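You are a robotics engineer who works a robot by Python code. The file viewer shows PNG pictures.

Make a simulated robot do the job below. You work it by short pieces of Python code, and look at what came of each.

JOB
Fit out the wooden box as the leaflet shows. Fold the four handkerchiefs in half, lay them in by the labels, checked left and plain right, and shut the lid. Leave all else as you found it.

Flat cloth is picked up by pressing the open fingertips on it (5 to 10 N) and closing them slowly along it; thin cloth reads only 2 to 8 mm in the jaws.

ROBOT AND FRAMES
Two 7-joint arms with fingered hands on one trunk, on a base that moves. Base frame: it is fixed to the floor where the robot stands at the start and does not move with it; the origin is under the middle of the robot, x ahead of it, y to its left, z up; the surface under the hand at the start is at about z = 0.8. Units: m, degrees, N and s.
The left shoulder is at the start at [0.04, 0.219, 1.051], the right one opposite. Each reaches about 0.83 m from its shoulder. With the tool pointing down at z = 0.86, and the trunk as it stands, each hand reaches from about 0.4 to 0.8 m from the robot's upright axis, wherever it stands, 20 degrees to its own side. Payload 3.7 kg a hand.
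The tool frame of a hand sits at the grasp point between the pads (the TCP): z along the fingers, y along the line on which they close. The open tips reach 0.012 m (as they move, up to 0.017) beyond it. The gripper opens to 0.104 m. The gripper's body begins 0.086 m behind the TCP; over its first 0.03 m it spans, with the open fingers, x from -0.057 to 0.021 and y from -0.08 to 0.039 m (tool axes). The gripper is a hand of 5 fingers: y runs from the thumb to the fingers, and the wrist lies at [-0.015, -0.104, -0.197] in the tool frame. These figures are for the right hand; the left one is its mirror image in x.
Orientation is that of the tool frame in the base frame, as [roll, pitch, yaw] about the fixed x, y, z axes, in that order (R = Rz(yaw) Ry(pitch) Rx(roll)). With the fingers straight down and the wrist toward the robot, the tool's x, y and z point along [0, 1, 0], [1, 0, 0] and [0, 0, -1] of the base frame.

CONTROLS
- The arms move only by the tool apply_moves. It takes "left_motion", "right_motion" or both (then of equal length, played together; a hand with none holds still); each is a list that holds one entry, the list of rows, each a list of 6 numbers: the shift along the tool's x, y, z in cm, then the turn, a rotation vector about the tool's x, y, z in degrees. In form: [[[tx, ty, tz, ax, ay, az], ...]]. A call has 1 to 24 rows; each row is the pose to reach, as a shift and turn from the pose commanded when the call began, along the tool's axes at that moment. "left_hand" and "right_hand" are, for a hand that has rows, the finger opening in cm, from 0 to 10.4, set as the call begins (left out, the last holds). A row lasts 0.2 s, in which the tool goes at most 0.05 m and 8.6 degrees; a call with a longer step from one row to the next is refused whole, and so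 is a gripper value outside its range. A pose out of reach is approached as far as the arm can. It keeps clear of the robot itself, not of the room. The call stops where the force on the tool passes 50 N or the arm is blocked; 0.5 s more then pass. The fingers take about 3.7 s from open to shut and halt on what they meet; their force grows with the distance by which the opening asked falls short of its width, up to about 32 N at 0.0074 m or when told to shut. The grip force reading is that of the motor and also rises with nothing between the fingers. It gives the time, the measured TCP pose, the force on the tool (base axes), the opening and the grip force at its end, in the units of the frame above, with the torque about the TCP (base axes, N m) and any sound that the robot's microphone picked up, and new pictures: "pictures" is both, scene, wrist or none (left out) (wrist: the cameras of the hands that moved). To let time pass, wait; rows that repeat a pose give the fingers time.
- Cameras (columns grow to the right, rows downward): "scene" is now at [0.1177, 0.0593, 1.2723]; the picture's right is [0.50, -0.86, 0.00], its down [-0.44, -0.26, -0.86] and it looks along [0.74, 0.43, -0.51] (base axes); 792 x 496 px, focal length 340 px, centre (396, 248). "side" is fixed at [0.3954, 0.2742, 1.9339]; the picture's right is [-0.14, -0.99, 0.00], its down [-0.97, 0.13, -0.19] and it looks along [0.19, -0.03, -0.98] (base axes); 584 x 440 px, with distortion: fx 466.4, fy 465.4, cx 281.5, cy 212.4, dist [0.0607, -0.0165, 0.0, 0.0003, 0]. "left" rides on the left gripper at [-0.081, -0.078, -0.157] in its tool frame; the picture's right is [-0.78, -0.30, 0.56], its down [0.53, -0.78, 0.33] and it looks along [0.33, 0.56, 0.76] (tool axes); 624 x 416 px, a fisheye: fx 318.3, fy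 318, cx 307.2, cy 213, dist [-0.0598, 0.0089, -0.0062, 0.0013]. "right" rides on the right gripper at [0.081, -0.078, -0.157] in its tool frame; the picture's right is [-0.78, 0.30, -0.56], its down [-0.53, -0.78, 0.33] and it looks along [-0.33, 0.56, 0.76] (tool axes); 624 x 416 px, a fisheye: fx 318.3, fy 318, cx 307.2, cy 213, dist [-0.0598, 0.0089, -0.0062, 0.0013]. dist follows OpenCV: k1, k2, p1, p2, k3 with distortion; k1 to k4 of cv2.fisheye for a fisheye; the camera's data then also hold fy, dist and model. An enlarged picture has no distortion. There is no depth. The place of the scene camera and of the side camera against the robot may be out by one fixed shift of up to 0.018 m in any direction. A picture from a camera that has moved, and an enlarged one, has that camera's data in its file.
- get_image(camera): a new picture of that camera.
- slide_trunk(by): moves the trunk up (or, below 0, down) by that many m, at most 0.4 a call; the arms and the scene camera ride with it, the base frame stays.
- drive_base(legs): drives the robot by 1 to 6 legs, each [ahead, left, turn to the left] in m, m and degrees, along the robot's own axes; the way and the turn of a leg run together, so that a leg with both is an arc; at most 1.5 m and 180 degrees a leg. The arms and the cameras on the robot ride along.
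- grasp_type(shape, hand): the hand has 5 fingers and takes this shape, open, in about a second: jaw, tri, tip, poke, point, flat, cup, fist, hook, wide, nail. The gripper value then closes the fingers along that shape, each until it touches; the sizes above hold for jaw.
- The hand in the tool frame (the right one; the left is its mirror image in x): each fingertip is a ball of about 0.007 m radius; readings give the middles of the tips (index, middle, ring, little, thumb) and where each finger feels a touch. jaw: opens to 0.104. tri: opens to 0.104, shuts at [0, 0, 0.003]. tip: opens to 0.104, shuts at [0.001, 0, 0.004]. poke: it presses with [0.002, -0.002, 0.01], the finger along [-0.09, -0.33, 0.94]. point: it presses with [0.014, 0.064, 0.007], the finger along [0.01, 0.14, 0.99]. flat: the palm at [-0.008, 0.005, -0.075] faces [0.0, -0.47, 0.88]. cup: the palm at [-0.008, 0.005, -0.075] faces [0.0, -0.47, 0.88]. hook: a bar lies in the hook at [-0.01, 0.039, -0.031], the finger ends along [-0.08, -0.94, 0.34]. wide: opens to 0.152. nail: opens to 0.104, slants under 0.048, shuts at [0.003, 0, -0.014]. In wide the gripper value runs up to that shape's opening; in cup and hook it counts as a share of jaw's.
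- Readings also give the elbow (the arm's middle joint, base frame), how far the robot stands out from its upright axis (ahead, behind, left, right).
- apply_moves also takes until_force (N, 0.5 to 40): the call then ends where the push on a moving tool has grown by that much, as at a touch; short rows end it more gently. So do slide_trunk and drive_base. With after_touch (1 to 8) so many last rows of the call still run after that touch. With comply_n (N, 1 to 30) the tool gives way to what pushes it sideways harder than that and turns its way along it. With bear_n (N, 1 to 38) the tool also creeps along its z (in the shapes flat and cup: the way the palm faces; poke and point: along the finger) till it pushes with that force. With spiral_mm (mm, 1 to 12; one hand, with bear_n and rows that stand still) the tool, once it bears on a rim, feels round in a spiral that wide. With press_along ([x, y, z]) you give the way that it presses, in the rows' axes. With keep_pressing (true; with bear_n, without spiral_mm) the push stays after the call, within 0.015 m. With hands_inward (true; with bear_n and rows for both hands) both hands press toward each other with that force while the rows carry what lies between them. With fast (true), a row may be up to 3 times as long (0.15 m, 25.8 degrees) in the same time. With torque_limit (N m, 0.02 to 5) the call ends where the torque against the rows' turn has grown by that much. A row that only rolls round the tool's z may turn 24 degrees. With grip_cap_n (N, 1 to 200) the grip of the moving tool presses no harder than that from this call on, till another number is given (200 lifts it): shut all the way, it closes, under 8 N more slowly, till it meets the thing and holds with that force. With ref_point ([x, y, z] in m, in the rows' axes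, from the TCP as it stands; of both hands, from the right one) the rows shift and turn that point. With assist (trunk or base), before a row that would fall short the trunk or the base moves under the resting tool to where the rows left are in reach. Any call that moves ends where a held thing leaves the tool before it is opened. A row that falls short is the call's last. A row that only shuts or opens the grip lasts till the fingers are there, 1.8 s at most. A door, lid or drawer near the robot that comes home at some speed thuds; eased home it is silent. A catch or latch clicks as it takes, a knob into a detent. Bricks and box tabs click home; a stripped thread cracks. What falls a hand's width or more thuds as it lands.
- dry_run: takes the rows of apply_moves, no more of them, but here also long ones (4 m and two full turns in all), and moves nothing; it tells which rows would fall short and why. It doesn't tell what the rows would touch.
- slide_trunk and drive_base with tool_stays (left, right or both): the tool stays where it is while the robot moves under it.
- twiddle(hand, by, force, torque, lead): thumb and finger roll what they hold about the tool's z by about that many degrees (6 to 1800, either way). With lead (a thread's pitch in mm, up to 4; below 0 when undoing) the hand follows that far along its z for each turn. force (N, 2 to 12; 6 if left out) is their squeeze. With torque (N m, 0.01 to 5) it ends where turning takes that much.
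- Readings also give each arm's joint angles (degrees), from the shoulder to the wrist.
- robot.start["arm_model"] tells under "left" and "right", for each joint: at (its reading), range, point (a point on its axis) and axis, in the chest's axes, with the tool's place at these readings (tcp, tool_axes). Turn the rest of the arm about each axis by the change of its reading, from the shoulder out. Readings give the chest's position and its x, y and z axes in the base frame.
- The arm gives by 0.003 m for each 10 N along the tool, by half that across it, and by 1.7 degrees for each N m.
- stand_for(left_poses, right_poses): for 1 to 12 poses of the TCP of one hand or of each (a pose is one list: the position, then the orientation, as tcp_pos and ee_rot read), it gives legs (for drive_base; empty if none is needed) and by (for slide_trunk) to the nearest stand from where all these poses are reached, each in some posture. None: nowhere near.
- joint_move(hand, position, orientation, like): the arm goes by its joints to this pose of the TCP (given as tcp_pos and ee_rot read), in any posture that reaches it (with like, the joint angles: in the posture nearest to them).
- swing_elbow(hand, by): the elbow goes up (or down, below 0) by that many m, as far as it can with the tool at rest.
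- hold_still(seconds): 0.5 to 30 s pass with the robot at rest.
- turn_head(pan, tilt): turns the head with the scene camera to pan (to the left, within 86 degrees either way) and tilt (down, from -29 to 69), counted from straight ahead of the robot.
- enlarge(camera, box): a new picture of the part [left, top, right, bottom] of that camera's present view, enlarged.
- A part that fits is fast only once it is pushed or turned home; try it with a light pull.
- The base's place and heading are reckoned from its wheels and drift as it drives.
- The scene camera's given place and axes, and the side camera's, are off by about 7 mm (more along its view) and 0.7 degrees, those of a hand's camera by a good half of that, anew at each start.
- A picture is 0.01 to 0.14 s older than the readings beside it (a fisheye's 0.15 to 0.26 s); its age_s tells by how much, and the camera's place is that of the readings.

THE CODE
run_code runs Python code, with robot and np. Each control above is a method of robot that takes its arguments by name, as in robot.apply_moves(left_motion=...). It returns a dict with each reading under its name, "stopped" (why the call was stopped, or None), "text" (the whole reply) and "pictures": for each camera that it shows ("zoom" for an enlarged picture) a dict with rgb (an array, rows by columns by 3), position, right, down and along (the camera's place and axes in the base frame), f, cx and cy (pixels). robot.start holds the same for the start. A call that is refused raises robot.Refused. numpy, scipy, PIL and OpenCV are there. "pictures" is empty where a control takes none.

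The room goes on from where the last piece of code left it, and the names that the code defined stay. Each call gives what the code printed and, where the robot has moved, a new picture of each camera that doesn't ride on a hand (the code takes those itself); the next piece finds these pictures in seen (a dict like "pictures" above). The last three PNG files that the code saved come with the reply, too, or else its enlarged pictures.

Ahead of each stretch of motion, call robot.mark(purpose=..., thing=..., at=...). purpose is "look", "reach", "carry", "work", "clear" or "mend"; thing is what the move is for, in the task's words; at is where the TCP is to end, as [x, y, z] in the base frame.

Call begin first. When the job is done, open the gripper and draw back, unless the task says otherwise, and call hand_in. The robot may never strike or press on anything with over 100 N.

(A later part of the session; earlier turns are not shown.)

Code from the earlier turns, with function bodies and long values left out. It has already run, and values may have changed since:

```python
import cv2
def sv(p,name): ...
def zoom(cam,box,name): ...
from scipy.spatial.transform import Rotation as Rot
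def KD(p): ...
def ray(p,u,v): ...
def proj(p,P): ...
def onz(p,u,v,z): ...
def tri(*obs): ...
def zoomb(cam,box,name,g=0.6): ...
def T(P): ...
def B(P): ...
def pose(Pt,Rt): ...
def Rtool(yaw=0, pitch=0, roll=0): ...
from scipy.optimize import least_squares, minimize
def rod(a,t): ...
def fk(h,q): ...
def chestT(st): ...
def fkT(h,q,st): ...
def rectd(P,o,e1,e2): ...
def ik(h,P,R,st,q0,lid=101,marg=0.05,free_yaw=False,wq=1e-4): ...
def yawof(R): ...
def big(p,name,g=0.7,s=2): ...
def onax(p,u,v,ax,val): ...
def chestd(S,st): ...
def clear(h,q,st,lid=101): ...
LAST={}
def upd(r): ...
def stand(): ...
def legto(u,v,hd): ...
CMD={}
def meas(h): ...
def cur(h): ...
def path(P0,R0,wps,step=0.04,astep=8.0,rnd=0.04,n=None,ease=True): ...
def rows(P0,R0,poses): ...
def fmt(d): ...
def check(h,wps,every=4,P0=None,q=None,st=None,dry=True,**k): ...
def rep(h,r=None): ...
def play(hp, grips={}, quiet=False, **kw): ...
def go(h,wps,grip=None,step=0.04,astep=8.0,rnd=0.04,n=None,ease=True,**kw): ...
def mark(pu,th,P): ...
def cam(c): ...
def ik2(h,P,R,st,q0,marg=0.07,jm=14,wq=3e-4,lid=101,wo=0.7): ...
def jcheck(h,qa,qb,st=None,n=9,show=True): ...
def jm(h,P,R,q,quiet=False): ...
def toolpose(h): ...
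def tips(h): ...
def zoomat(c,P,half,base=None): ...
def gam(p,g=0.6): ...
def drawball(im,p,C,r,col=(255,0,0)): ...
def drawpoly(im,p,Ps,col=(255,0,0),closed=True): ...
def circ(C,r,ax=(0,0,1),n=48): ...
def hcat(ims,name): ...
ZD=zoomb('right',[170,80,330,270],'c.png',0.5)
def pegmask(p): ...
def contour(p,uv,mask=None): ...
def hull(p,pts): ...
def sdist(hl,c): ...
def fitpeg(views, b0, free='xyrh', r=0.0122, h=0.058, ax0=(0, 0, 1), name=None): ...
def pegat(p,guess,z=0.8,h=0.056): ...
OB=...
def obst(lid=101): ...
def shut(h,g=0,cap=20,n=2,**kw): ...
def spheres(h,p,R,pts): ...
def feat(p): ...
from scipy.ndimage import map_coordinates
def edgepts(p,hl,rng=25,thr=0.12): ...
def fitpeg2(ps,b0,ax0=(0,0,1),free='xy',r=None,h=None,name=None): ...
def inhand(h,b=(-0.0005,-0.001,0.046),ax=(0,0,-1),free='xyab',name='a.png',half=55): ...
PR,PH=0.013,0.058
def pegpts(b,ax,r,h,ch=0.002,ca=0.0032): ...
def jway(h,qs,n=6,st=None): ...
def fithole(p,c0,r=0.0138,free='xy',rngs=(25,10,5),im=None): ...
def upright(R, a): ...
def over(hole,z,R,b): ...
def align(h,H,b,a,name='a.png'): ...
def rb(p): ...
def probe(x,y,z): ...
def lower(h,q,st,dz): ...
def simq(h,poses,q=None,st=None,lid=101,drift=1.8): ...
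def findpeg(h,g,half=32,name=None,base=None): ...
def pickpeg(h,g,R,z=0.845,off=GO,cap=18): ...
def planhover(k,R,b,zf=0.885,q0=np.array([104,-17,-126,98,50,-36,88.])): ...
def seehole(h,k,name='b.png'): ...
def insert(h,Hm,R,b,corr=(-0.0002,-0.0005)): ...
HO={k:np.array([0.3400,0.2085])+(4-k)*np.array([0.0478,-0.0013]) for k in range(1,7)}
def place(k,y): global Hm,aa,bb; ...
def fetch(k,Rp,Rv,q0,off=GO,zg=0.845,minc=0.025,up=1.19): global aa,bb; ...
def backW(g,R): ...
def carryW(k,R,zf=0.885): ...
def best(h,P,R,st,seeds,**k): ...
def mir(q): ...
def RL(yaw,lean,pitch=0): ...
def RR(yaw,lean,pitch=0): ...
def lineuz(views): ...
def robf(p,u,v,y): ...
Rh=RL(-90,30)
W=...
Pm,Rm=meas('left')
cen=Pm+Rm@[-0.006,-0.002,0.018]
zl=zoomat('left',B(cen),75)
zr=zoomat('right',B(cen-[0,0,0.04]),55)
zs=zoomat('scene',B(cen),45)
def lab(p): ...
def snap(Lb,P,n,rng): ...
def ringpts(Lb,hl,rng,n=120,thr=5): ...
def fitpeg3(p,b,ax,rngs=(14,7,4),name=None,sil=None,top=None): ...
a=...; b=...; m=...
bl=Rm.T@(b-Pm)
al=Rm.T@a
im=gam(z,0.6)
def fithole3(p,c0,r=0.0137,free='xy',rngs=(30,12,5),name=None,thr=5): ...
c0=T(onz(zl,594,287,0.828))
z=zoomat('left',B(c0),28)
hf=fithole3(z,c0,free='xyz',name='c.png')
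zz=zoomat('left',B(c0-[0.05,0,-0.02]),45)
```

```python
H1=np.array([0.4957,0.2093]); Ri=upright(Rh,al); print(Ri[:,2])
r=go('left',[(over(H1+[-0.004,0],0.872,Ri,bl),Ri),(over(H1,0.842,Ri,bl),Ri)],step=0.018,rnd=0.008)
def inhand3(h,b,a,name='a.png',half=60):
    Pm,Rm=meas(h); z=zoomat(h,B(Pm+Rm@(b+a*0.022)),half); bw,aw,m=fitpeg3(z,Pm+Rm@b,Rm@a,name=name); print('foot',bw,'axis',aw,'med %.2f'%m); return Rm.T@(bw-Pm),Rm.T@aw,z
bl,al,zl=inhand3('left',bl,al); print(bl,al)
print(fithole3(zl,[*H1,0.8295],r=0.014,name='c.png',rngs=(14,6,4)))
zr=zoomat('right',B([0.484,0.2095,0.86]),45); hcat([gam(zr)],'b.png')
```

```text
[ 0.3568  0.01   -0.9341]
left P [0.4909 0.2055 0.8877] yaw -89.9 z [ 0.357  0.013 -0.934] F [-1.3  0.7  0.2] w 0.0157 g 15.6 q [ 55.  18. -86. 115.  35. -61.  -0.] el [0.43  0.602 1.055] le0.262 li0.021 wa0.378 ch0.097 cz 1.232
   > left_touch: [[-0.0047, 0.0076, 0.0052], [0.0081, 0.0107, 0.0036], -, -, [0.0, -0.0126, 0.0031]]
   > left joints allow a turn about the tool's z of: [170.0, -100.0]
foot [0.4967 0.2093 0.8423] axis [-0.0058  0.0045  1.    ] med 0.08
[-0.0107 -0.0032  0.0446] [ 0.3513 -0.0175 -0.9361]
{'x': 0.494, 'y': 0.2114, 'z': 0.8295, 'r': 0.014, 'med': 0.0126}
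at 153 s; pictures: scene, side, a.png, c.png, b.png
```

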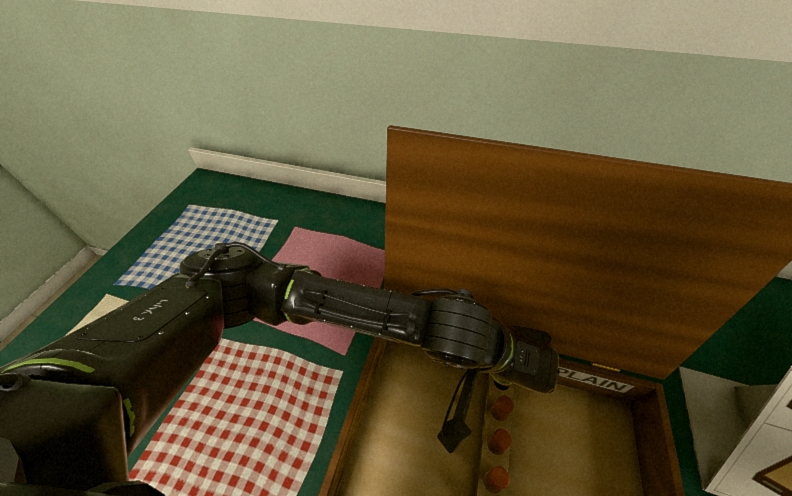

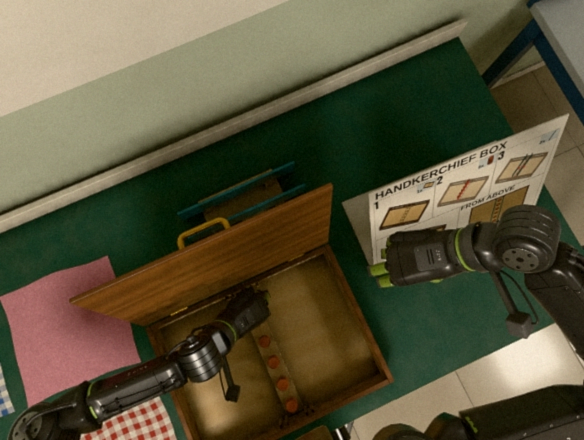

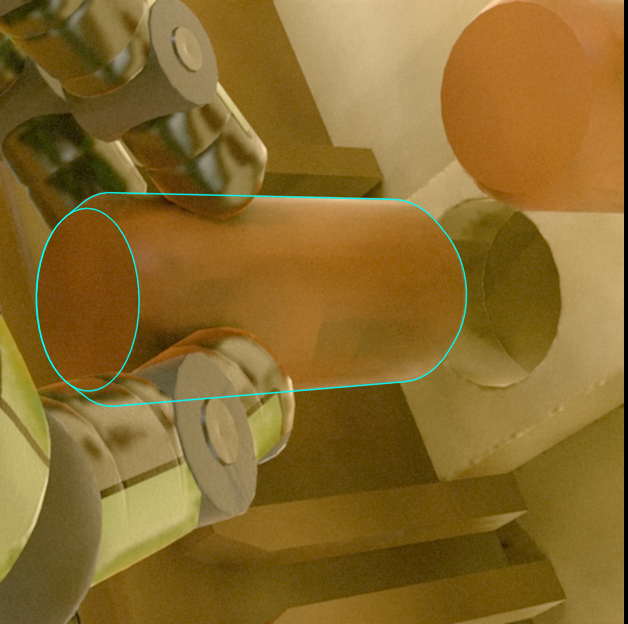

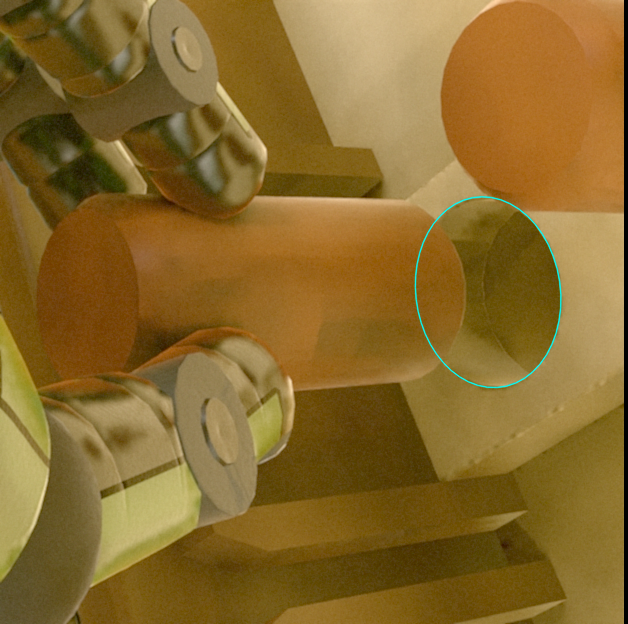

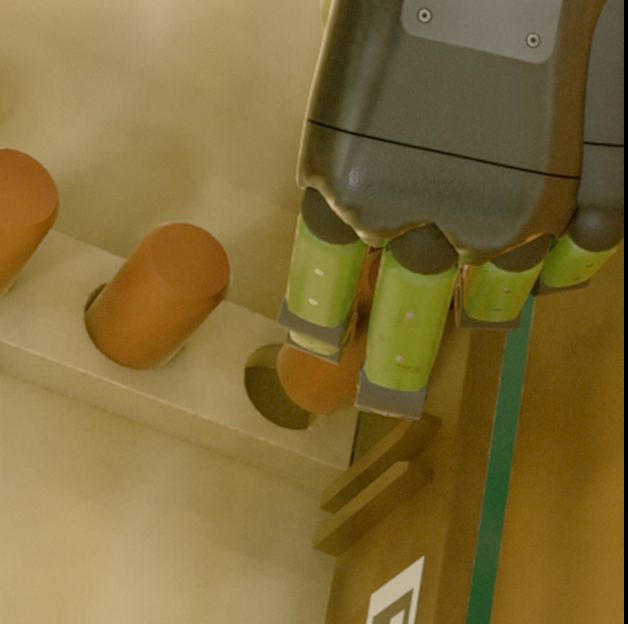

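```python
print('right cam foot',T(onz(zr,320,372,0.825+0.0145)),'hole',T(onz(zr,282,385,0.825)))
Ht=np.array([0.4942,0.2110]); Ri=cur('left')[1]
r=go('left',[(over(Ht,0.835,Ri,bl),Ri),(over(Ht,0.809,Ri,bl),Ri)],step=0.0045,ease=False,rnd=0,until_force=7)
Pm,Rm=meas('left'); print('foot',Pm+Rm@bl)
z=zoomat('left',B([*Ht,0.845]),55); zr=zoomat('right',B([0.484,0.2095,0.85]),45); hcat([gam(z),gam(zr)],'a.png')
```

```text
right cam foot [0.4885 0.2089 0.8395] hole [0.4828 0.2093 0.825 ]
left P [0.4882 0.2062 0.8617] yaw -89.9 z [ 0.357  0.013 -0.934] F [-2.1  0.7  1.5] w 0.0164 g 16.0 q [ 52.  18. -88. 113.  32. -58.  -1.] el [0.42  0.603 1.043] le0.261 li0.019 wa0.381 ch0.108 cz 1.232
   > left_touch: [[-0.0054, 0.0076, 0.005], [0.0081, 0.0117, 0.0036], -, -, [0.0009, -0.0128, 0.0032]]
   > left joints allow a turn about the tool's z of: [160.0, -100.0]
   > stopped in row 8 (left hand): the force on the tool changed by as much as was asked; the commanded pose now lies on the row's line, as far along as the tool got
foot [0.494  0.21   0.8163]
at 155 s; pictures: scene, side, a.png
```

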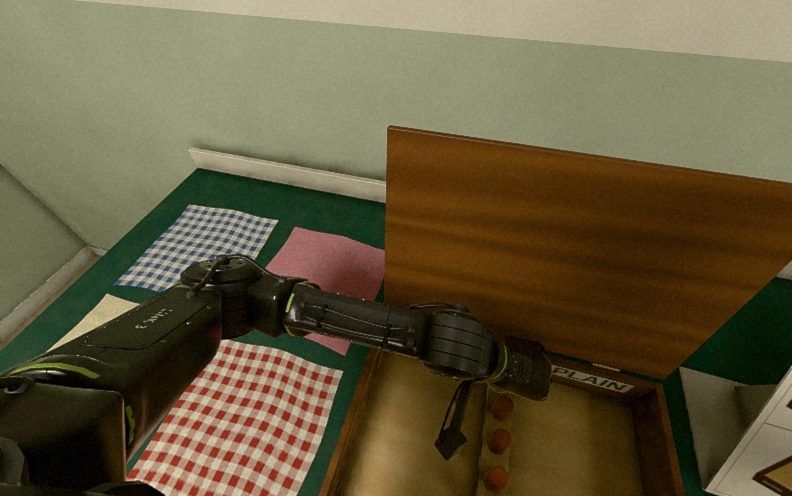

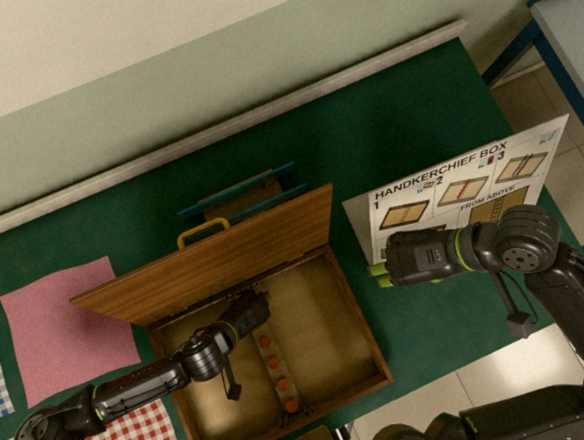

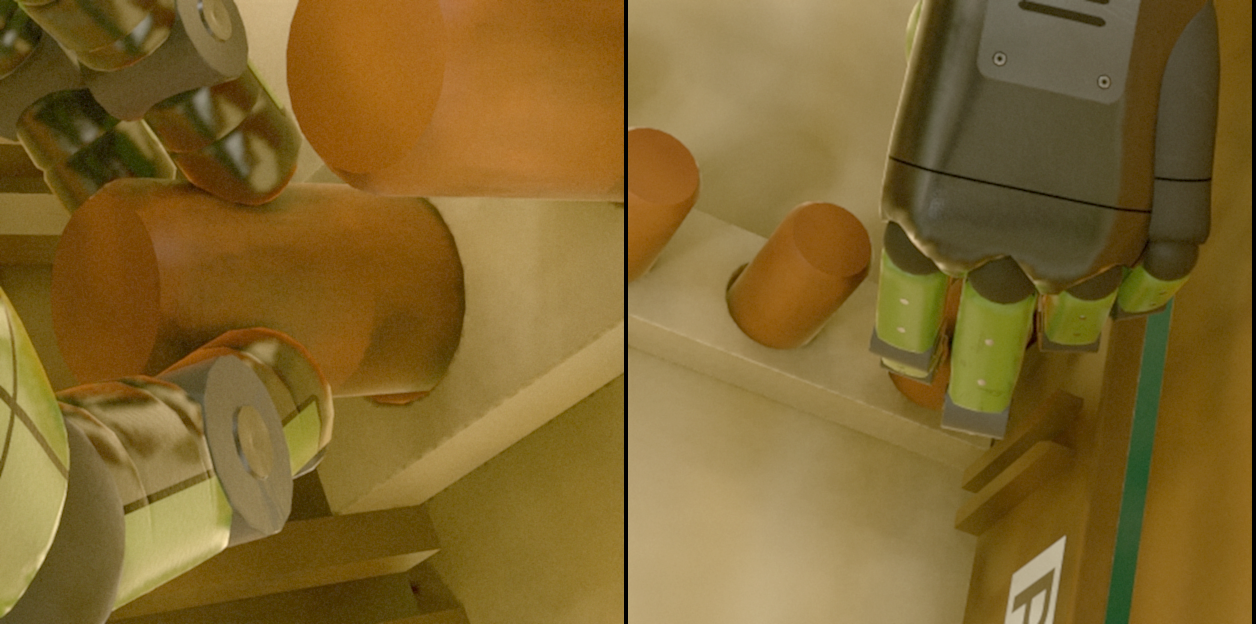

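```python
EXTRA={}
P,R=cur('left'); Wl=[(P+[-0.012,0,0.06],R),([0.44,0.30,0.98],RL(-80,12)),([0.46,0.52,1.02],RL(-55,0)),([0.47,0.68,1.05],RL(-30,0))]
ql=check('left',Wl,every=30,step=0.045)
SD=(0.15,0.05,28,1.231); s0=np.array(stand()); qr=np.array(LAST['right_joint angles'])
for f in (0.25,0.5,0.75,1): s=s0*(1-f)+np.array(SD)*f; print(f,fmt(clear('right',qr,s)),'|',fmt(clear('left',ql,s)))
def obst(lid=101):
    a=np.radians(lid); hd=OB['hdir']/np.linalg.norm(OB['hdir']); n=np.array([hd[1],-hd[0],0])
    return {'leaf':OB['leaf'],'lid':(OB['hinge'],OB['hdir'],0.328*(-np.cos(a)*n+np.array([0,0,np.sin(a)]))),'wall':(np.array([OB.get('wall',0.907),-2,0.]),np.array([0,4,0]),np.array([0,0,2.5]))}
for nm,u,pit in (('near',0.671,0),('far',0.732,-8),('far',0.732,-12)):
    for ln,v in ((20,0.09),(25,0.10),(30,0.10)):
        q,e,cl,el=ik2('right',[u,v,0.85],RR(180,ln,pit),SD,np.array([82,35,-118,58,145,-78,-160.]),marg=0.06,jm=8)
        print(nm,pit,ln,v,q.round(0),round(e,3),fmt(cl),el.round(2))
```

```text
13 [0.47 0.68 1.05] [ 51. 111. -58. 126. 108. -43. -18.] e0.000 le0.685 li0.241 wa0.377 ch0.216 [0.11 0.81 1.3 ]
min le0.265 li0.028 wa0.377 ch0.049
every row is in reach
0.25 le0.137 li0.091 wa0.381 ch0.245 | le0.650 li0.237 wa0.425 ch0.216
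0.5 le0.113 li0.077 wa0.343 ch0.245 | le0.616 li0.241 wa0.476 ch0.216
0.75 le0.100 li0.075 wa0.300 ch0.245 | le0.585 li0.255 wa0.531 ch0.216
1 le0.096 li0.081 wa0.261 ch0.245 | le0.558 li0.282 wa0.588 ch0.216
near 0 20 0.09 [  83.   35. -120.   60.  144.  -75. -152.] 0.0 le0.070 li0.060 wa0.081 ch0.204 [ 0.6  -0.15  1.19]
near 0 25 0.1 [  82.   36. -118.   60.  146.  -74. -156.] 0.0 le0.064 li0.065 wa0.081 ch0.205 [ 0.6  -0.15  1.18]
near 0 30 0.1 [  81.   38. -117.   61.  148.  -73. -161.] 0.0 le0.060 li0.074 wa0.081 ch0.208 [ 0.6  -0.17  1.18]
far -8 20 0.09 [  81.   32. -113.   48.  136.  -78. -156.] 0.0 le0.058 li0.055 wa0.048 ch0.197 [ 0.6  -0.13  1.18]
far -8 25 0.1 [  81.   32. -115.   48.  142.  -76. -161.] 0.0 le0.058 li0.057 wa0.047 ch0.198 [ 0.6  -0.13  1.18]
far -8 30 0.1 [  80.   34. -115.   48.  145.  -75. -167.] 0.0 le0.055 li0.066 wa0.046 ch0.200 [ 0.6  -0.14  1.17]
far -12 20 0.09 [  84.   34. -119.   55.  137.  -71. -155.] 0.0 le0.074 li0.059 wa0.062 ch0.202 [ 0.6  -0.14  1.19]
far -12 25 0.1 [  84.   34. -118.   55.  141.  -69. -160.] 0.0 le0.071 li0.062 wa0.061 ch0.203 [ 0.6  -0.14  1.19]
far -12 30 0.1 [  81.   37. -114.   55.  141.  -69. -164.] 0.0 le0.061 li0.074 wa0.060 ch0.206 [ 0.6  -0.16  1.18]
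at 155 s; pictures: scene, side
```

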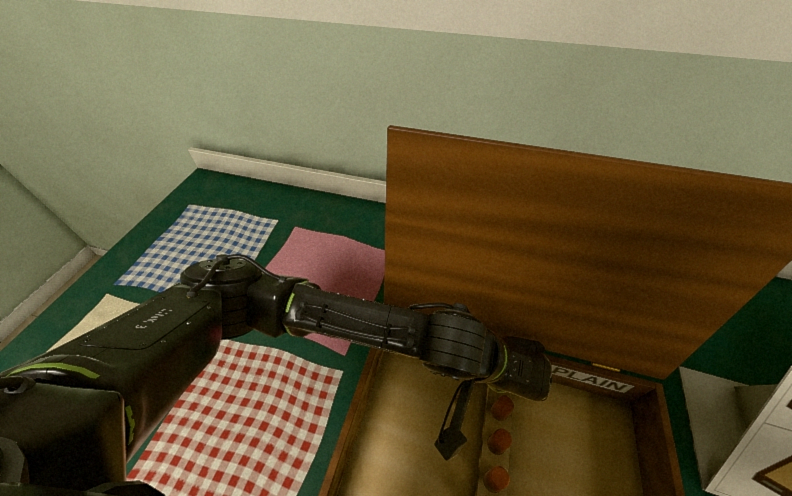

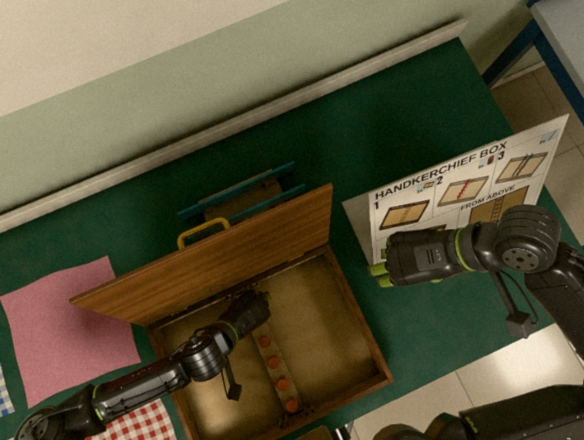

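```python
mark('clear','sixth peg',[0.47,0.68,1.05]); shut('left',3.0,200,1,quiet=True)
r=go('left',Wl,step=0.045)
R10=cam('right'); zr=zoomat('right',B([0.37,0.21,0.84]),85,R10); hcat([gam(zr,0.55)],'a.png')
mark('reach','divider',[0.671,0.10,0.85])
r=upd(robot.drive_base(legs=[legto(0.145,0.05,29)])); CMD.clear(); rep('right',r); print(np.round(stand(),3))
R11=cam('right'); big(R11,'b.png')
```

```text
left P [0.4704 0.6831 1.0486] yaw -30.2 z [ 0.001 -0.005 -1.   ] F [-0.6  0.1 -0.1] w 0.028 g 0.1 q [ 57. 109. -62. 126. 107. -45. -17.] el [0.106 0.821 1.288] le0.688 li0.243 wa0.384 ch0.216 cz 1.232
   > left joints allow a turn about the tool's z of: [180.0, -90.0]
right P [ 0.5429 -0.1379  1.1688] yaw 99.6 z [ 0.003  0.002 -1.   ] F [ 0.2 -0.1 -0.2] w 0.0325 g 0.1 q [ 81. 102. -55. 118. 134. -88. -48.] el [ 0.376 -0.42   1.251] le0.097 li0.084 wa0.282 ch0.246 cz 1.232
[ 0.141  0.057 27.032  1.232]
at 162 s; pictures: scene, side, a.png, b.png
```

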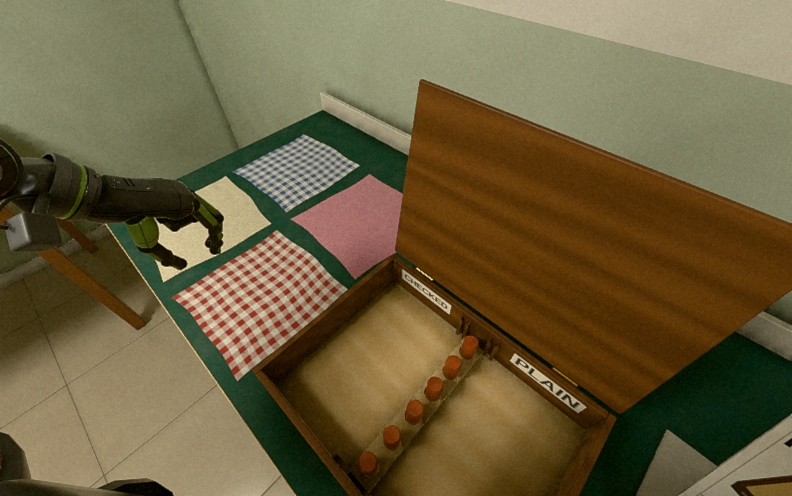

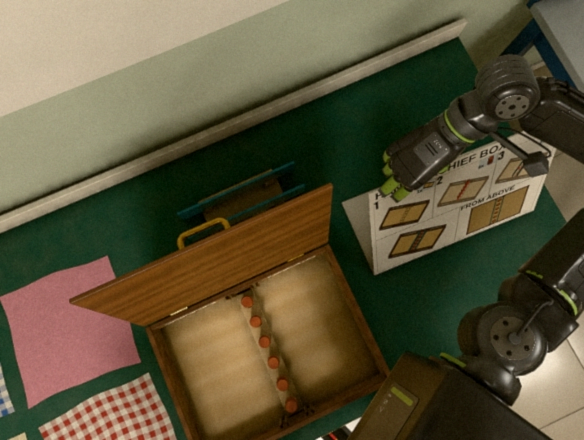

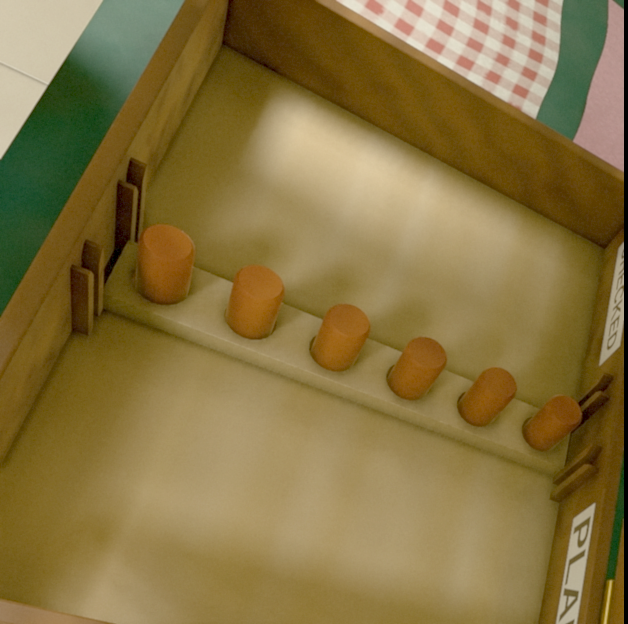

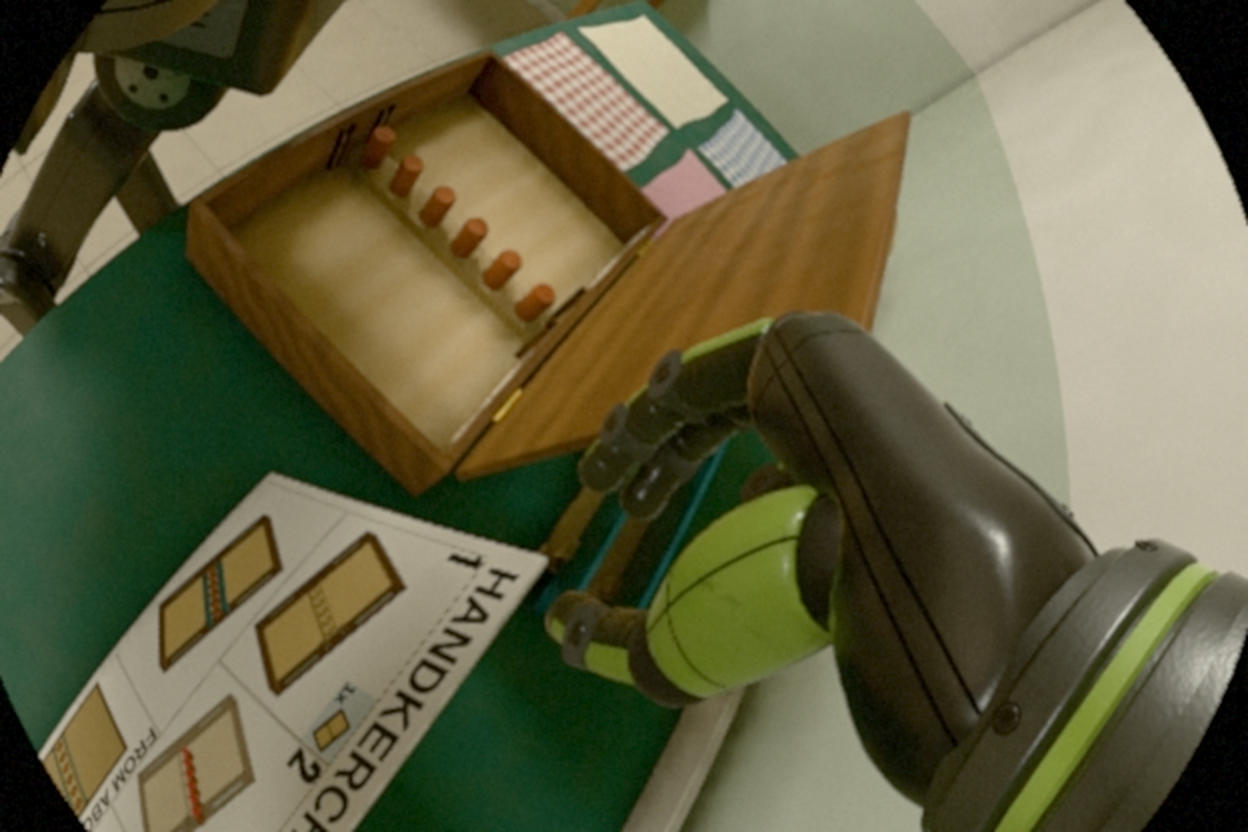

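```python
print('leaf TL',T(onz(R11,274,278,1.067)),'leaf BL',T(onz(R11,136,236.5,0.8)),'box BR bottom',T(onz(R11,209,246,0.8)),'lid BR',T(onz(R11,229,237,0.892)))
for k,uv in ((6,(192,67)),(1,(272,147))):
    g=T(onz(R11,*uv,0.87)); z=zoomat('right',B(g-[0,0,0.015]),22,R11); b,a,m=fitpeg3(z,g-[0,0,0.058],np.array([0,0,1.]),rngs=(30,12,5)); print(k,g,b+a*PH,m)
st=stand()
Rg=RR(180,25); Pg=np.array([0.671,0.10,0.85]); Ph=np.array([0.676,0.07,0.915])
W=[([0.62,-0.17,1.15],RR(120,5)),([0.675,-0.14,1.05],RR(150,15)),([0.68,-0.05,0.96],RR(175,23)),(Ph,Rg)]
q=check('right',W,every=2,step=0.045)
for P_,R_ in W[1:]:
    qq,e,cl,el=ik2('right',P_,R_,st,np.array([95,55,-120,75,140,-80,-135.]),jm=10); print(qq.round(0),round(e,3),fmt(cl),el.round(2))
hcat([gam(z)[::8,::8]],'a.png')
```

```text
leaf TL [ 0.5629 -0.1066  1.067 ] leaf BL [ 0.4097 -0.0925  0.8   ] box BR bottom [ 0.519  -0.0148  0.8   ] lid BR [ 0.5271 -0.0194  0.892 ]
6 [0.2465 0.2111 0.87  ] [0.2481 0.2101 0.8714] 0.08894408382301555
1 [0.4872 0.1959 0.87  ] [0.4889 0.2095 0.8588] 0.4149649639325427
1 [ 0.589 -0.157  1.158] [ 78.  96. -55. 106. 132. -95. -65.] e0.000 le0.091 li0.094 wa0.225 ch0.275 [ 0.41 -0.41  1.25]
3 [ 0.632 -0.163  1.128] [  73.   89.  -56.   95.  130. -100.  -86.] e0.000 le0.079 li0.108 wa0.169 ch0.275 [ 0.44 -0.39  1.24]
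5 [ 0.659 -0.149  1.078] [  68.   82.  -57.   89.  126. -101. -105.] e0.000 le0.066 li0.111 wa0.131 ch0.271 [ 0.47 -0.37  1.22]
7 [ 0.676 -0.117  1.027] [  63.   74.  -57.   83.  122. -102. -122.] e0.000 le0.073 li0.105 wa0.102 ch0.261 [ 0.5  -0.34  1.19]
9 [ 0.679 -0.063  0.975] [  59.   63.  -57.   77.  117. -103. -135.] e0.000 le0.034 li0.088 wa0.083 ch0.245 [ 0.53 -0.3   1.16]
11 [0.678 0.011 0.937] [  59.   51.  -58.   72.  111. -102. -139.] e0.000 le0.002 li0.081 wa0.077 ch0.224 [ 0.55 -0.24  1.13]
13 [0.676 0.07  0.915] [  59.   41.  -58.   66.  108. -100. -139.] e0.000 le-0.015 li0.079 wa0.076 ch0.204 [ 0.56 -0.2   1.11]
min le-0.015 li0.079 wa0.076 ch0.204
every row is in reach
[ 111.   78. -113.   84.  133.  -95. -123.] 0.0 le0.074 li0.117 wa0.110 ch0.267 [ 0.49 -0.36  1.25]
[  97.   60. -117.   75.  139.  -87. -152.] 0.0 le0.086 li0.087 wa0.078 ch0.245 [ 0.55 -0.28  1.24]
[  88.   42. -114.   66.  142.  -81. -153.] 0.0 le0.090 li0.078 wa0.076 ch0.218 [ 0.59 -0.19  1.21]
at 162 s; pictures: scene, side, a.png
```

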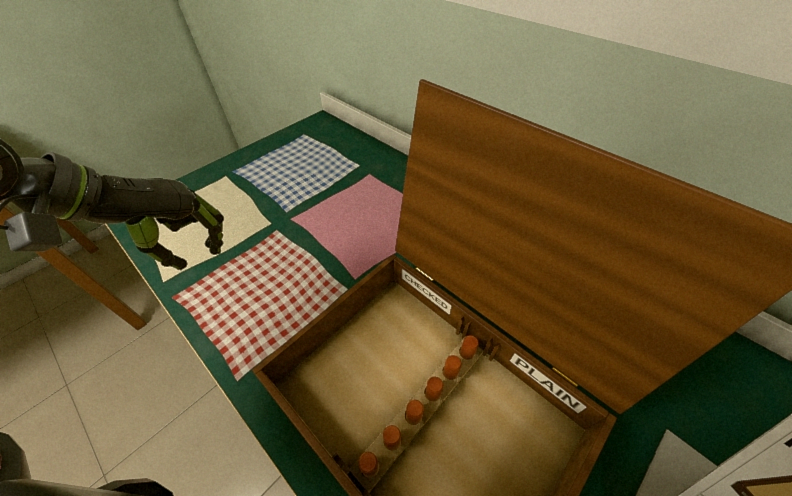

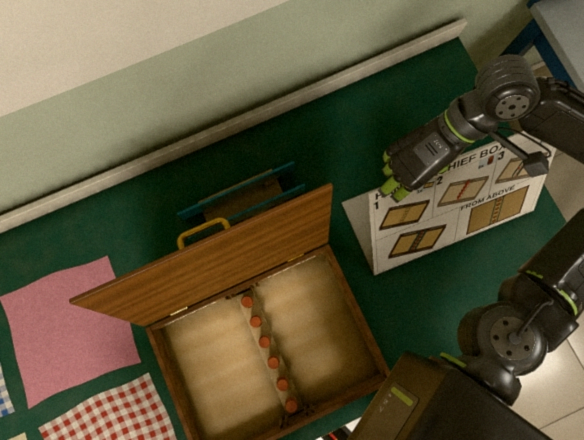

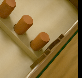

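```python
Pv=np.array([0.685,-0.06,0.975]); Rv=RR(172,22)
qv,e,cl,el=ik2('right',Pv,Rv,st,np.array([104,58,-128,75,143,-85,-150.]),jm=10); print(qv.round(0),fmt(cl),el)
jcheck('right',np.array(LAST['right_joint angles']),qv,n=7)
```

```text
[ 105.   60. -127.   75.  144.  -86. -151.] le0.084 li0.092 wa0.077 ch0.245 [ 0.5485 -0.2836  1.2642]
   [ 0.544 -0.139  1.169] z [ 0.01  0.01 -1.  ] yaw 100 le0.097 li0.084 wa0.282 ch0.246
   [ 0.573 -0.119  1.14 ] z [ 0.    0.1  -0.99] yaw 113 le0.068 li0.060 wa0.229 ch0.263
   [ 0.598 -0.097  1.107] z [-0.    0.19 -0.98] yaw 127 le0.050 li0.045 wa0.185 ch0.274
   [ 0.62  -0.076  1.07 ] z [-0.    0.26 -0.97] yaw 139 le0.044 li0.042 wa0.149 ch0.270
   [ 0.64  -0.061  1.033] z [ 0.01  0.31 -0.95] yaw 150 le0.059 li0.050 wa0.121 ch0.262
   [ 0.661 -0.055  1.   ] z [ 0.02  0.35 -0.94] yaw 161 le0.067 li0.067 wa0.098 ch0.254
   [ 0.685 -0.06   0.975] z [ 0.05  0.37 -0.93] yaw 172 le0.084 li0.092 wa0.077 ch0.245
min le0.044 li0.042 wa0.077 ch0.245
at 162 s; pictures: none, as the robot has not moved
```

```python
W=[([0.62,-0.16,1.15],RR(118,4)),([0.675,-0.15,1.11],RR(135,9))]
q=check('right',W,every=30,step=0.045); jcheck('right',q,qv,n=7,show=False)
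r=go('right',W,step=0.045,grip=3.4)
r=jm('right',Pv,Rv,qv)
R12=cam('right'); big(R12,'a.png')
check('right',[([0.676,0.06,0.92],Rg),([0.672,0.095,0.885],Rg)],every=2,step=0.045)
```

```text
5 [ 0.675 -0.15   1.11 ] [  71.   78.  -53.   84.  124. -106.  -95.] e0.000 le0.096 li0.116 wa0.119 ch0.267 [ 0.49 -0.36  1.22]
min le0.090 li0.083 wa0.119 ch0.261
every row is in reach
min le0.077 li0.080 wa0.077 ch0.245
right P [ 0.6751 -0.1492  1.1107] yaw 134.9 z [ 0.106  0.11  -0.988] F [0.3 0.  0. ] w 0.0343 g 0.0 q [  76.   79.  -58.   83.  125. -106.  -96.] el [ 0.485 -0.358  1.223] le0.097 li0.118 wa0.118 ch0.268 cz 1.232
   > right joints allow a turn about the tool's z of: [180.0, -80.0]
right P [ 0.685  -0.0592  0.9755] yaw 171.8 z [ 0.05   0.37  -0.928] F [0.3 0.2 0.1] w 0.0343 g 0.0 q [ 100.   62. -119.   75.  140.  -88. -149.] el [ 0.544 -0.287  1.252] le0.084 li0.093 wa0.076 ch0.247 cz 1.232
1 [ 0.681 -0.008  0.951] [  94.   55. -116.   73.  140.  -85. -150.] e0.000 le0.109 li0.081 wa0.077 ch0.238 [ 0.57 -0.25  1.24]
3 [0.676 0.056 0.918] [  87.   46. -112.   68.  140.  -82. -152.] e0.000 le0.089 li0.082 wa0.077 ch0.222 [ 0.58 -0.2   1.21]
5 [0.672 0.095 0.885] [  82.   39. -109.   62.  139.  -80. -152.] e0.000 le0.065 li0.065 wa0.080 ch0.210 [ 0.59 -0.17  1.19]
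min le0.065 li0.065 wa0.077 ch0.210
every row is in reach
at 167 s; pictures: scene, side, a.png
```

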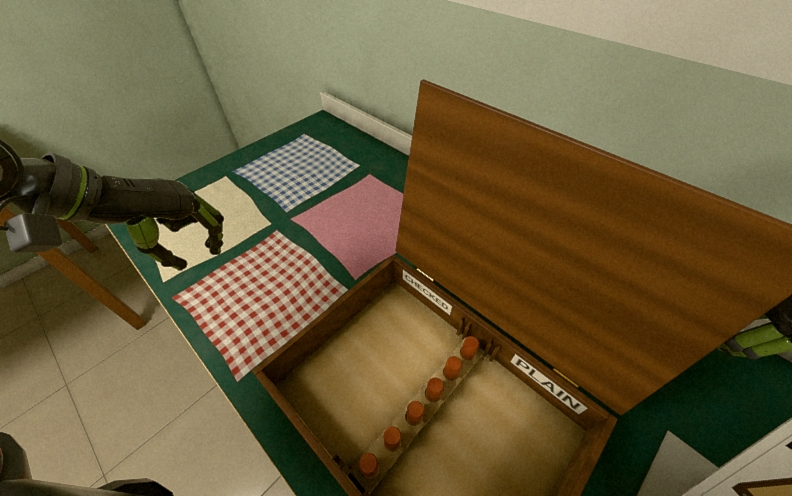

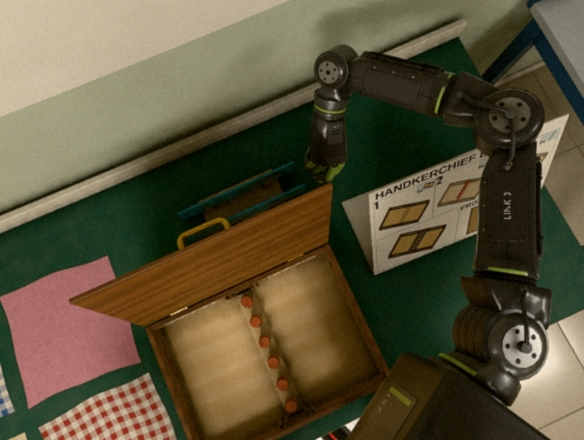

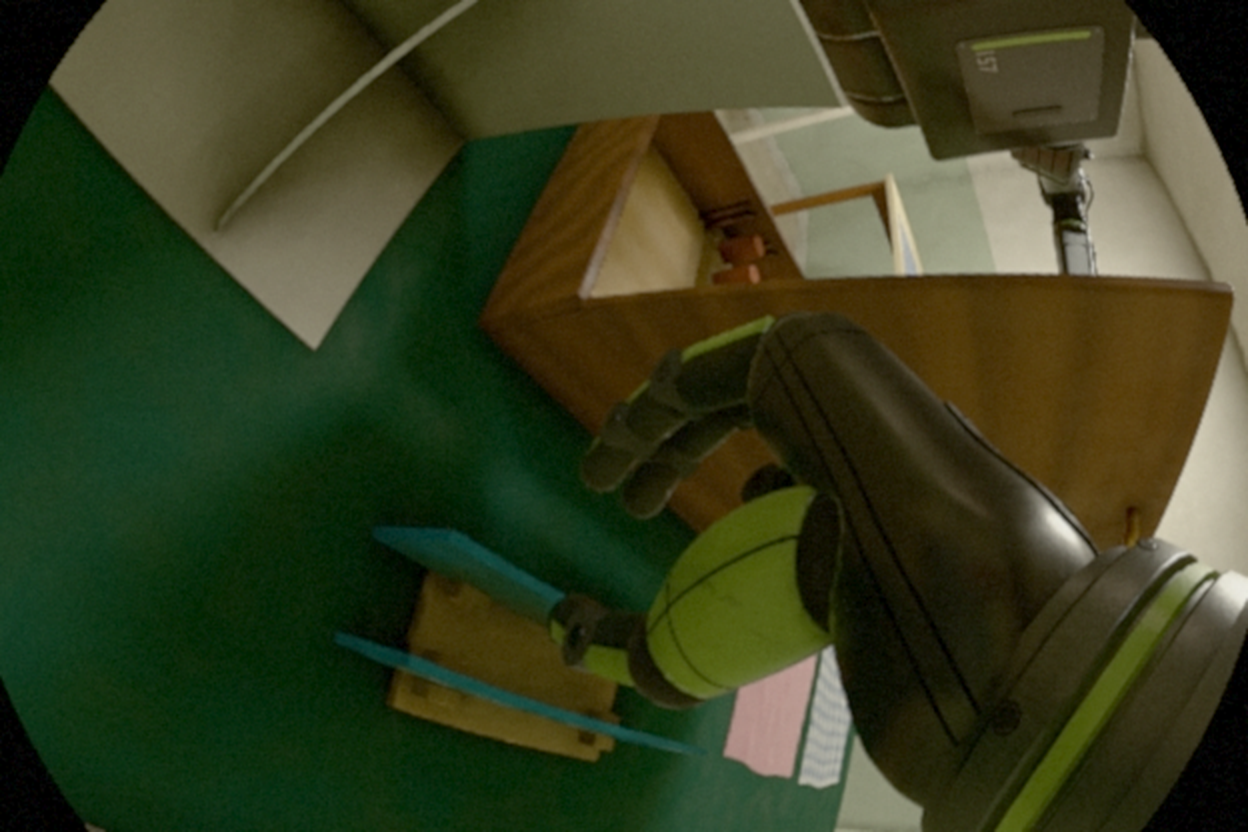

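```python
DL,DH,DT=0.300,0.054,0.005
def teal(p):
    a=cv2.GaussianBlur(p['rgb'].astype(np.float32),(0,0),1.0); return np.log((a[...,2]+4)/(0.5*a[...,0]+0.5*a[...,1]+4))
def dcorn(C,R,d=None):
    d=d if d is not None else (DL,DT,DH)
    return np.array([C+R@(np.array([a,b,c])*d/2) for a in(-1,1) for b in(-1,1) for c in(-1,1)])
def dedges(p,hl,rng,thr=0.15,n=160):
    F=teal(p); H,W_=F.shape; e=np.roll(hl,-1,0)-hl; L=np.linalg.norm(e,axis=1); out=[]
    for i in range(len(hl)):
        nrm=np.array([e[i][1],-e[i][0]])/(L[i]+1e-9)
        if nrm@(hl[i]+e[i]/2-hl.mean(0))<0: nrm=-nrm
        m=int(np.clip(L[i]/7,3,70))
        for t in (np.arange(m)+0.5)/m:
            P=hl[i]+t*e[i]
            if not(3<P[0]<W_-3 and 3<P[1]<H-3): continue
            k=np.arange(-rng,rng+.1,.5);Q=P+k[:,None]*nrm; v=map_coordinates(F,[Q[:,1],Q[:,0]],order=1,mode='nearest')
            g=v[:-8]-v[8:]; g[v[:-8]<-0.05]=0; j=np.argmax(g)
            if g[j]>thr: out.append(Q[j+4])
    return np.array(out).reshape(-1,2)
def fitdiv(ps,C,R,free=(0,1,2,3,4,5),rngs=(25,10,5),name=None,d=None):
    x=np.r_[C,0,0,0,d if d is not None else (DL,DT,DH)]; free=list(free)
    def cs(x): return dcorn(x[:3],R@Rot.from_rotvec(x[3:6]).as_matrix(),x[6:9])
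    for rng in rngs:
        V=[(p,dedges(p,hull(p,B(cs(x))),rng)) for p in ps]
        def f(y):
            xx=x.copy();xx[free]=y;c=B(cs(xx)); return np.concatenate([sdist(hull(p,c),e) for p,e in V if len(e)])
        s=least_squares(f,x[free],loss='cauchy',f_scale=1.0+rng/10,x_scale=np.array([.001]*3+[.01]*3+[.001]*3)[free]); x[free]=s.x
    if name:
        ims=[]
        for p in ps:
            im=gam(p,0.55); cv2.polylines(im,[(hull(p,B(cs(x)))*16).round().astype(np.int32)],True,(255,0,0),1,cv2.LINE_AA,4); ims.append(im)
        hcat(ims,name)
    return x[:3],R@Rot.from_rotvec(x[3:6]).as_matrix(),x[6:9],np.median(np.abs(s.fun))
def Rz(a): return Rot.from_euler('z',a,degrees=True).as_matrix()
ZD2=robot.enlarge(camera='right',box=[155,240,365,400])['pictures']['zoom']
for nm,u in (('near',0.671),('far',0.7325)):
    for ps in ([ZD],[ZD2],[ZD,ZD2]):
        C_,R_,d_,m=fitdiv(ps,np.array([u,0.118,0.835]),Rz(89.2),free=(0,1,5,6,7,8) if len(ps)==2 else (0,1,5),name='a.png' if nm=='near' else 'b.png')
        print(nm,C_,Rot.from_matrix(R_).as_euler('xyz',degrees=True).round(1),d_,round(m,2))
```

```text
near [0.6724 0.121  0.835 ] [ 0.   0.  88.8] [0.3   0.005 0.054] 1.25
near [0.6748 0.1167 0.835 ] [ 0.   0.  88.7] [0.3   0.005 0.054] 0.31
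near [0.6727 0.1233 0.835 ] [ 0.   0.  88.9] [0.307  0.0042 0.046 ] 0.46
far [0.7325 0.1172 0.835 ] [ 0.  0. 89.] [0.3   0.005 0.054] 0.56
far [0.7369 0.1074 0.835 ] [ 0.   0.  88.7] [0.3   0.005 0.054] 0.8
far [0.7374 0.1233 0.835 ] [ 0.   0.  88.8] [ 0.3596 -0.0086  0.    ] 1.0
at 167 s; pictures: a.png, b.png
```

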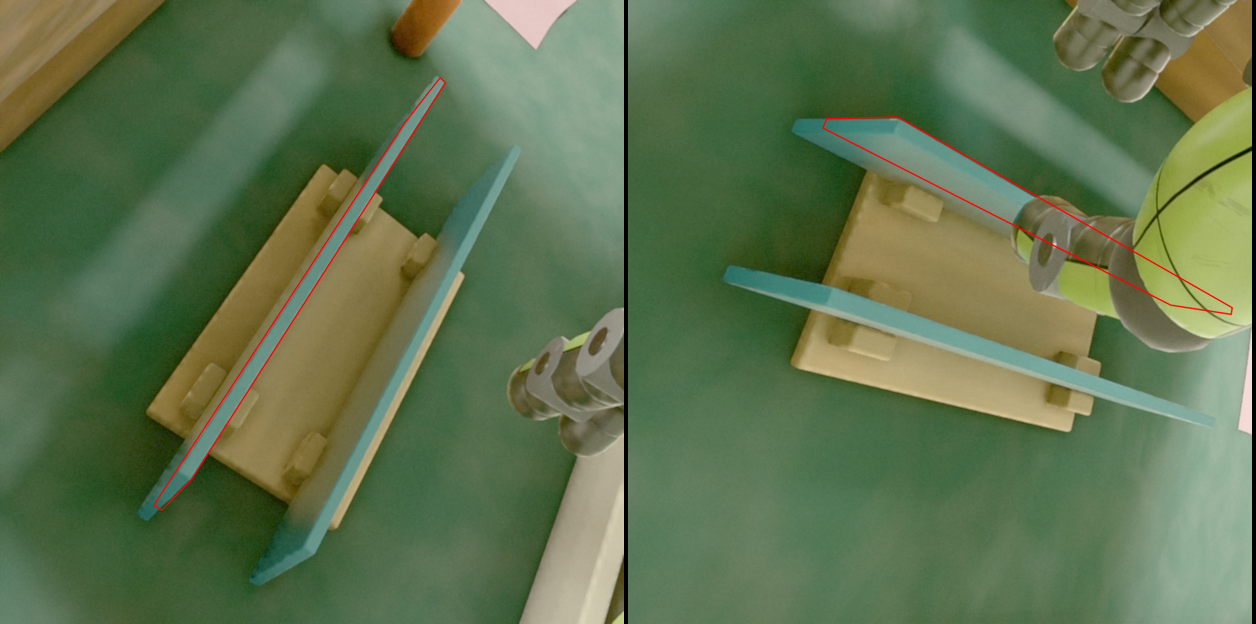

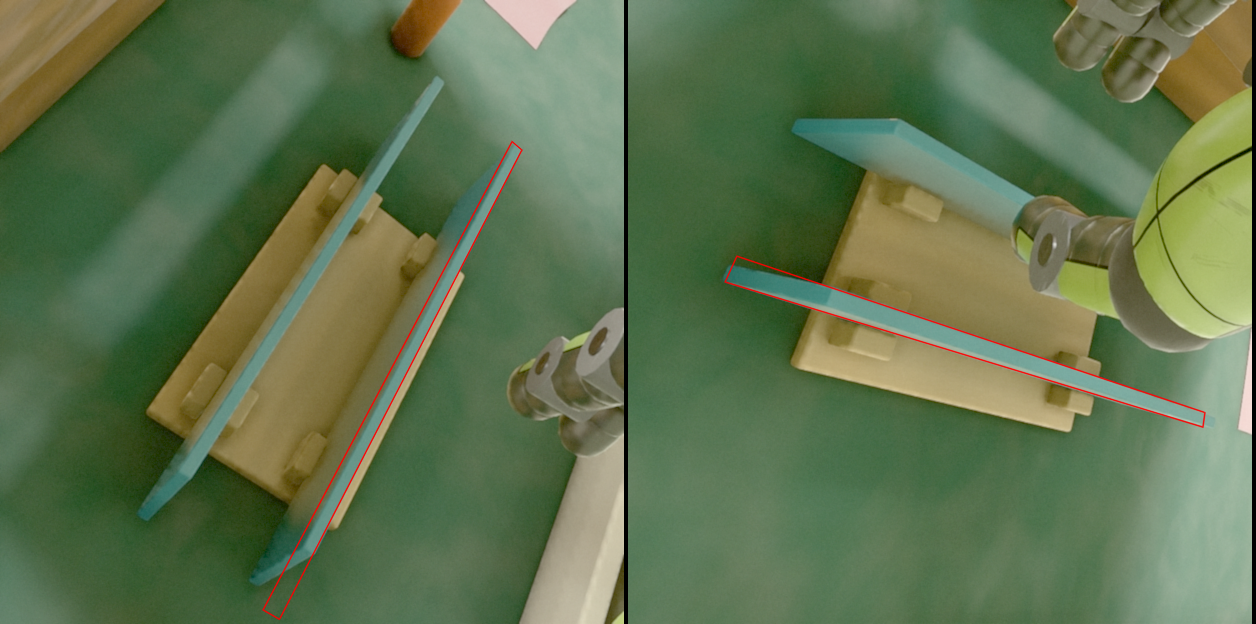

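```python
for zt in (0.860,0.864):
    print(zt,'near R',T(onz(ZD2,270,119,zt)),T(onz(ZD2,267,133,zt)),'near mid',T(onz(ZD2,404,196,zt)))
    print('   far R',T(onz(ZD2,203,286,zt)),T(onz(ZD2,199,303,zt)),'far L',T(onz(ZD2,587,417,zt)),T(onz(ZD2,584,428,zt)))
def onT(p,u,v,ax,val):
    o,d=ray(p,u,v);o=T(o);d=T(d); return o+d*(val-o[ax])/d[ax]
for vv in (-0.032,-0.036): print('bottom',onT(ZD2,98,273,1,vv),onT(ZD2,165,127,1,vv),onT(ZD,146,517,1,vv))
print('rack',T(onz(ZD2,166,365,0.806)),T(onz(ZD2,442,428,0.806)))
Z=robot.enlarge(camera='right',box=[160,250,260,350])['pictures']['zoom']; ZD3=Z; hcat([cv2.resize(gam(Z,0.55),None,fx=1.5,fy=1.5,interpolation=cv2.INTER_CUBIC)],'a.png')
```

```text
0.86 near R [ 0.669  -0.0309  0.86  ] [ 0.6744 -0.03    0.86  ] near mid [0.6711 0.055  0.86  ]
   far R [ 0.7311 -0.0333  0.86  ] [ 0.7365 -0.0325  0.86  ] far L [0.7386 0.2683 0.86  ] [0.7448 0.2661 0.86  ]
0.864 near R [ 0.6703 -0.0339  0.864 ] [ 0.6756 -0.033   0.864 ] near mid [0.6724 0.0506 0.864 ]
   far R [ 0.7314 -0.0363  0.864 ] [ 0.7366 -0.0354  0.864 ] far L [0.7387 0.2601 0.864 ] [0.7448 0.258  0.864 ]
bottom [ 0.7337 -0.032   0.7906] [ 0.6722 -0.032   0.7932] [ 0.6687 -0.032   0.7993]
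bottom [ 0.734  -0.036   0.7976] [ 0.6739 -0.036   0.8002] [ 0.668 -0.036  0.81 ]
rack [0.7592 0.0028 0.806 ] [0.7624 0.1975 0.806 ]
at 167 s; pictures: a.png
```

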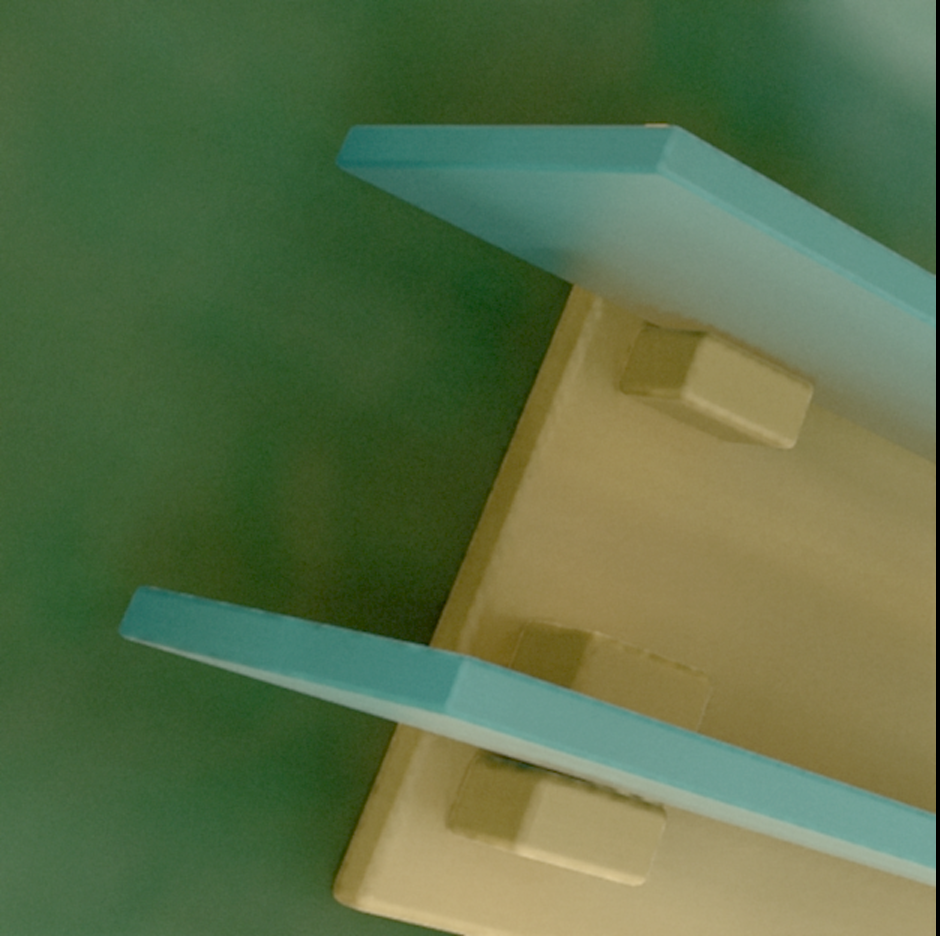

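```python
DL,DH,DT=0.294,0.063,0.006
Rg=RR(178.8,25)
r=go('right',[([0.679,0.05,0.925],Rg),([0.6765,0.092,0.895],Rg)],step=0.045)
R13=cam('right'); ZD4=robot.enlarge(camera='right',box=[170,190,370,390])['pictures']['zoom']
def overlay(p,C,R,name,d=None):
    im=gam(p,0.55); c=B(dcorn(C,R,d))
    for i in range(8):
        for j in range(i):
            if bin(i^j).count('1')==1: drawpoly(im,p,np.linspace(c[i],c[j],20),(255,0,0),False)
    if name: hcat([cv2.resize(im,None,fx=1.5,fy=1.5,interpolation=cv2.INTER_CUBIC)],name)
    return im
overlay(ZD4,np.array([0.677,0.1115,0.867-DH/2]),Rz(88.8),'a.png')
```

```text
right P [0.6762 0.0918 0.8955] yaw 178.8 z [ 0.011  0.419 -0.908] F [ 0.3 -0.2  0.1] w 0.0343 g 0.1 q [  81.   41. -104.   63.  136.  -81. -149.] el [ 0.585 -0.176  1.187] le0.062 li0.071 wa0.077 ch0.213 cz 1.231
   > right joints allow a turn about the tool's z of: [150.0, -50.0]
at 169 s; pictures: scene, side, a.png
```

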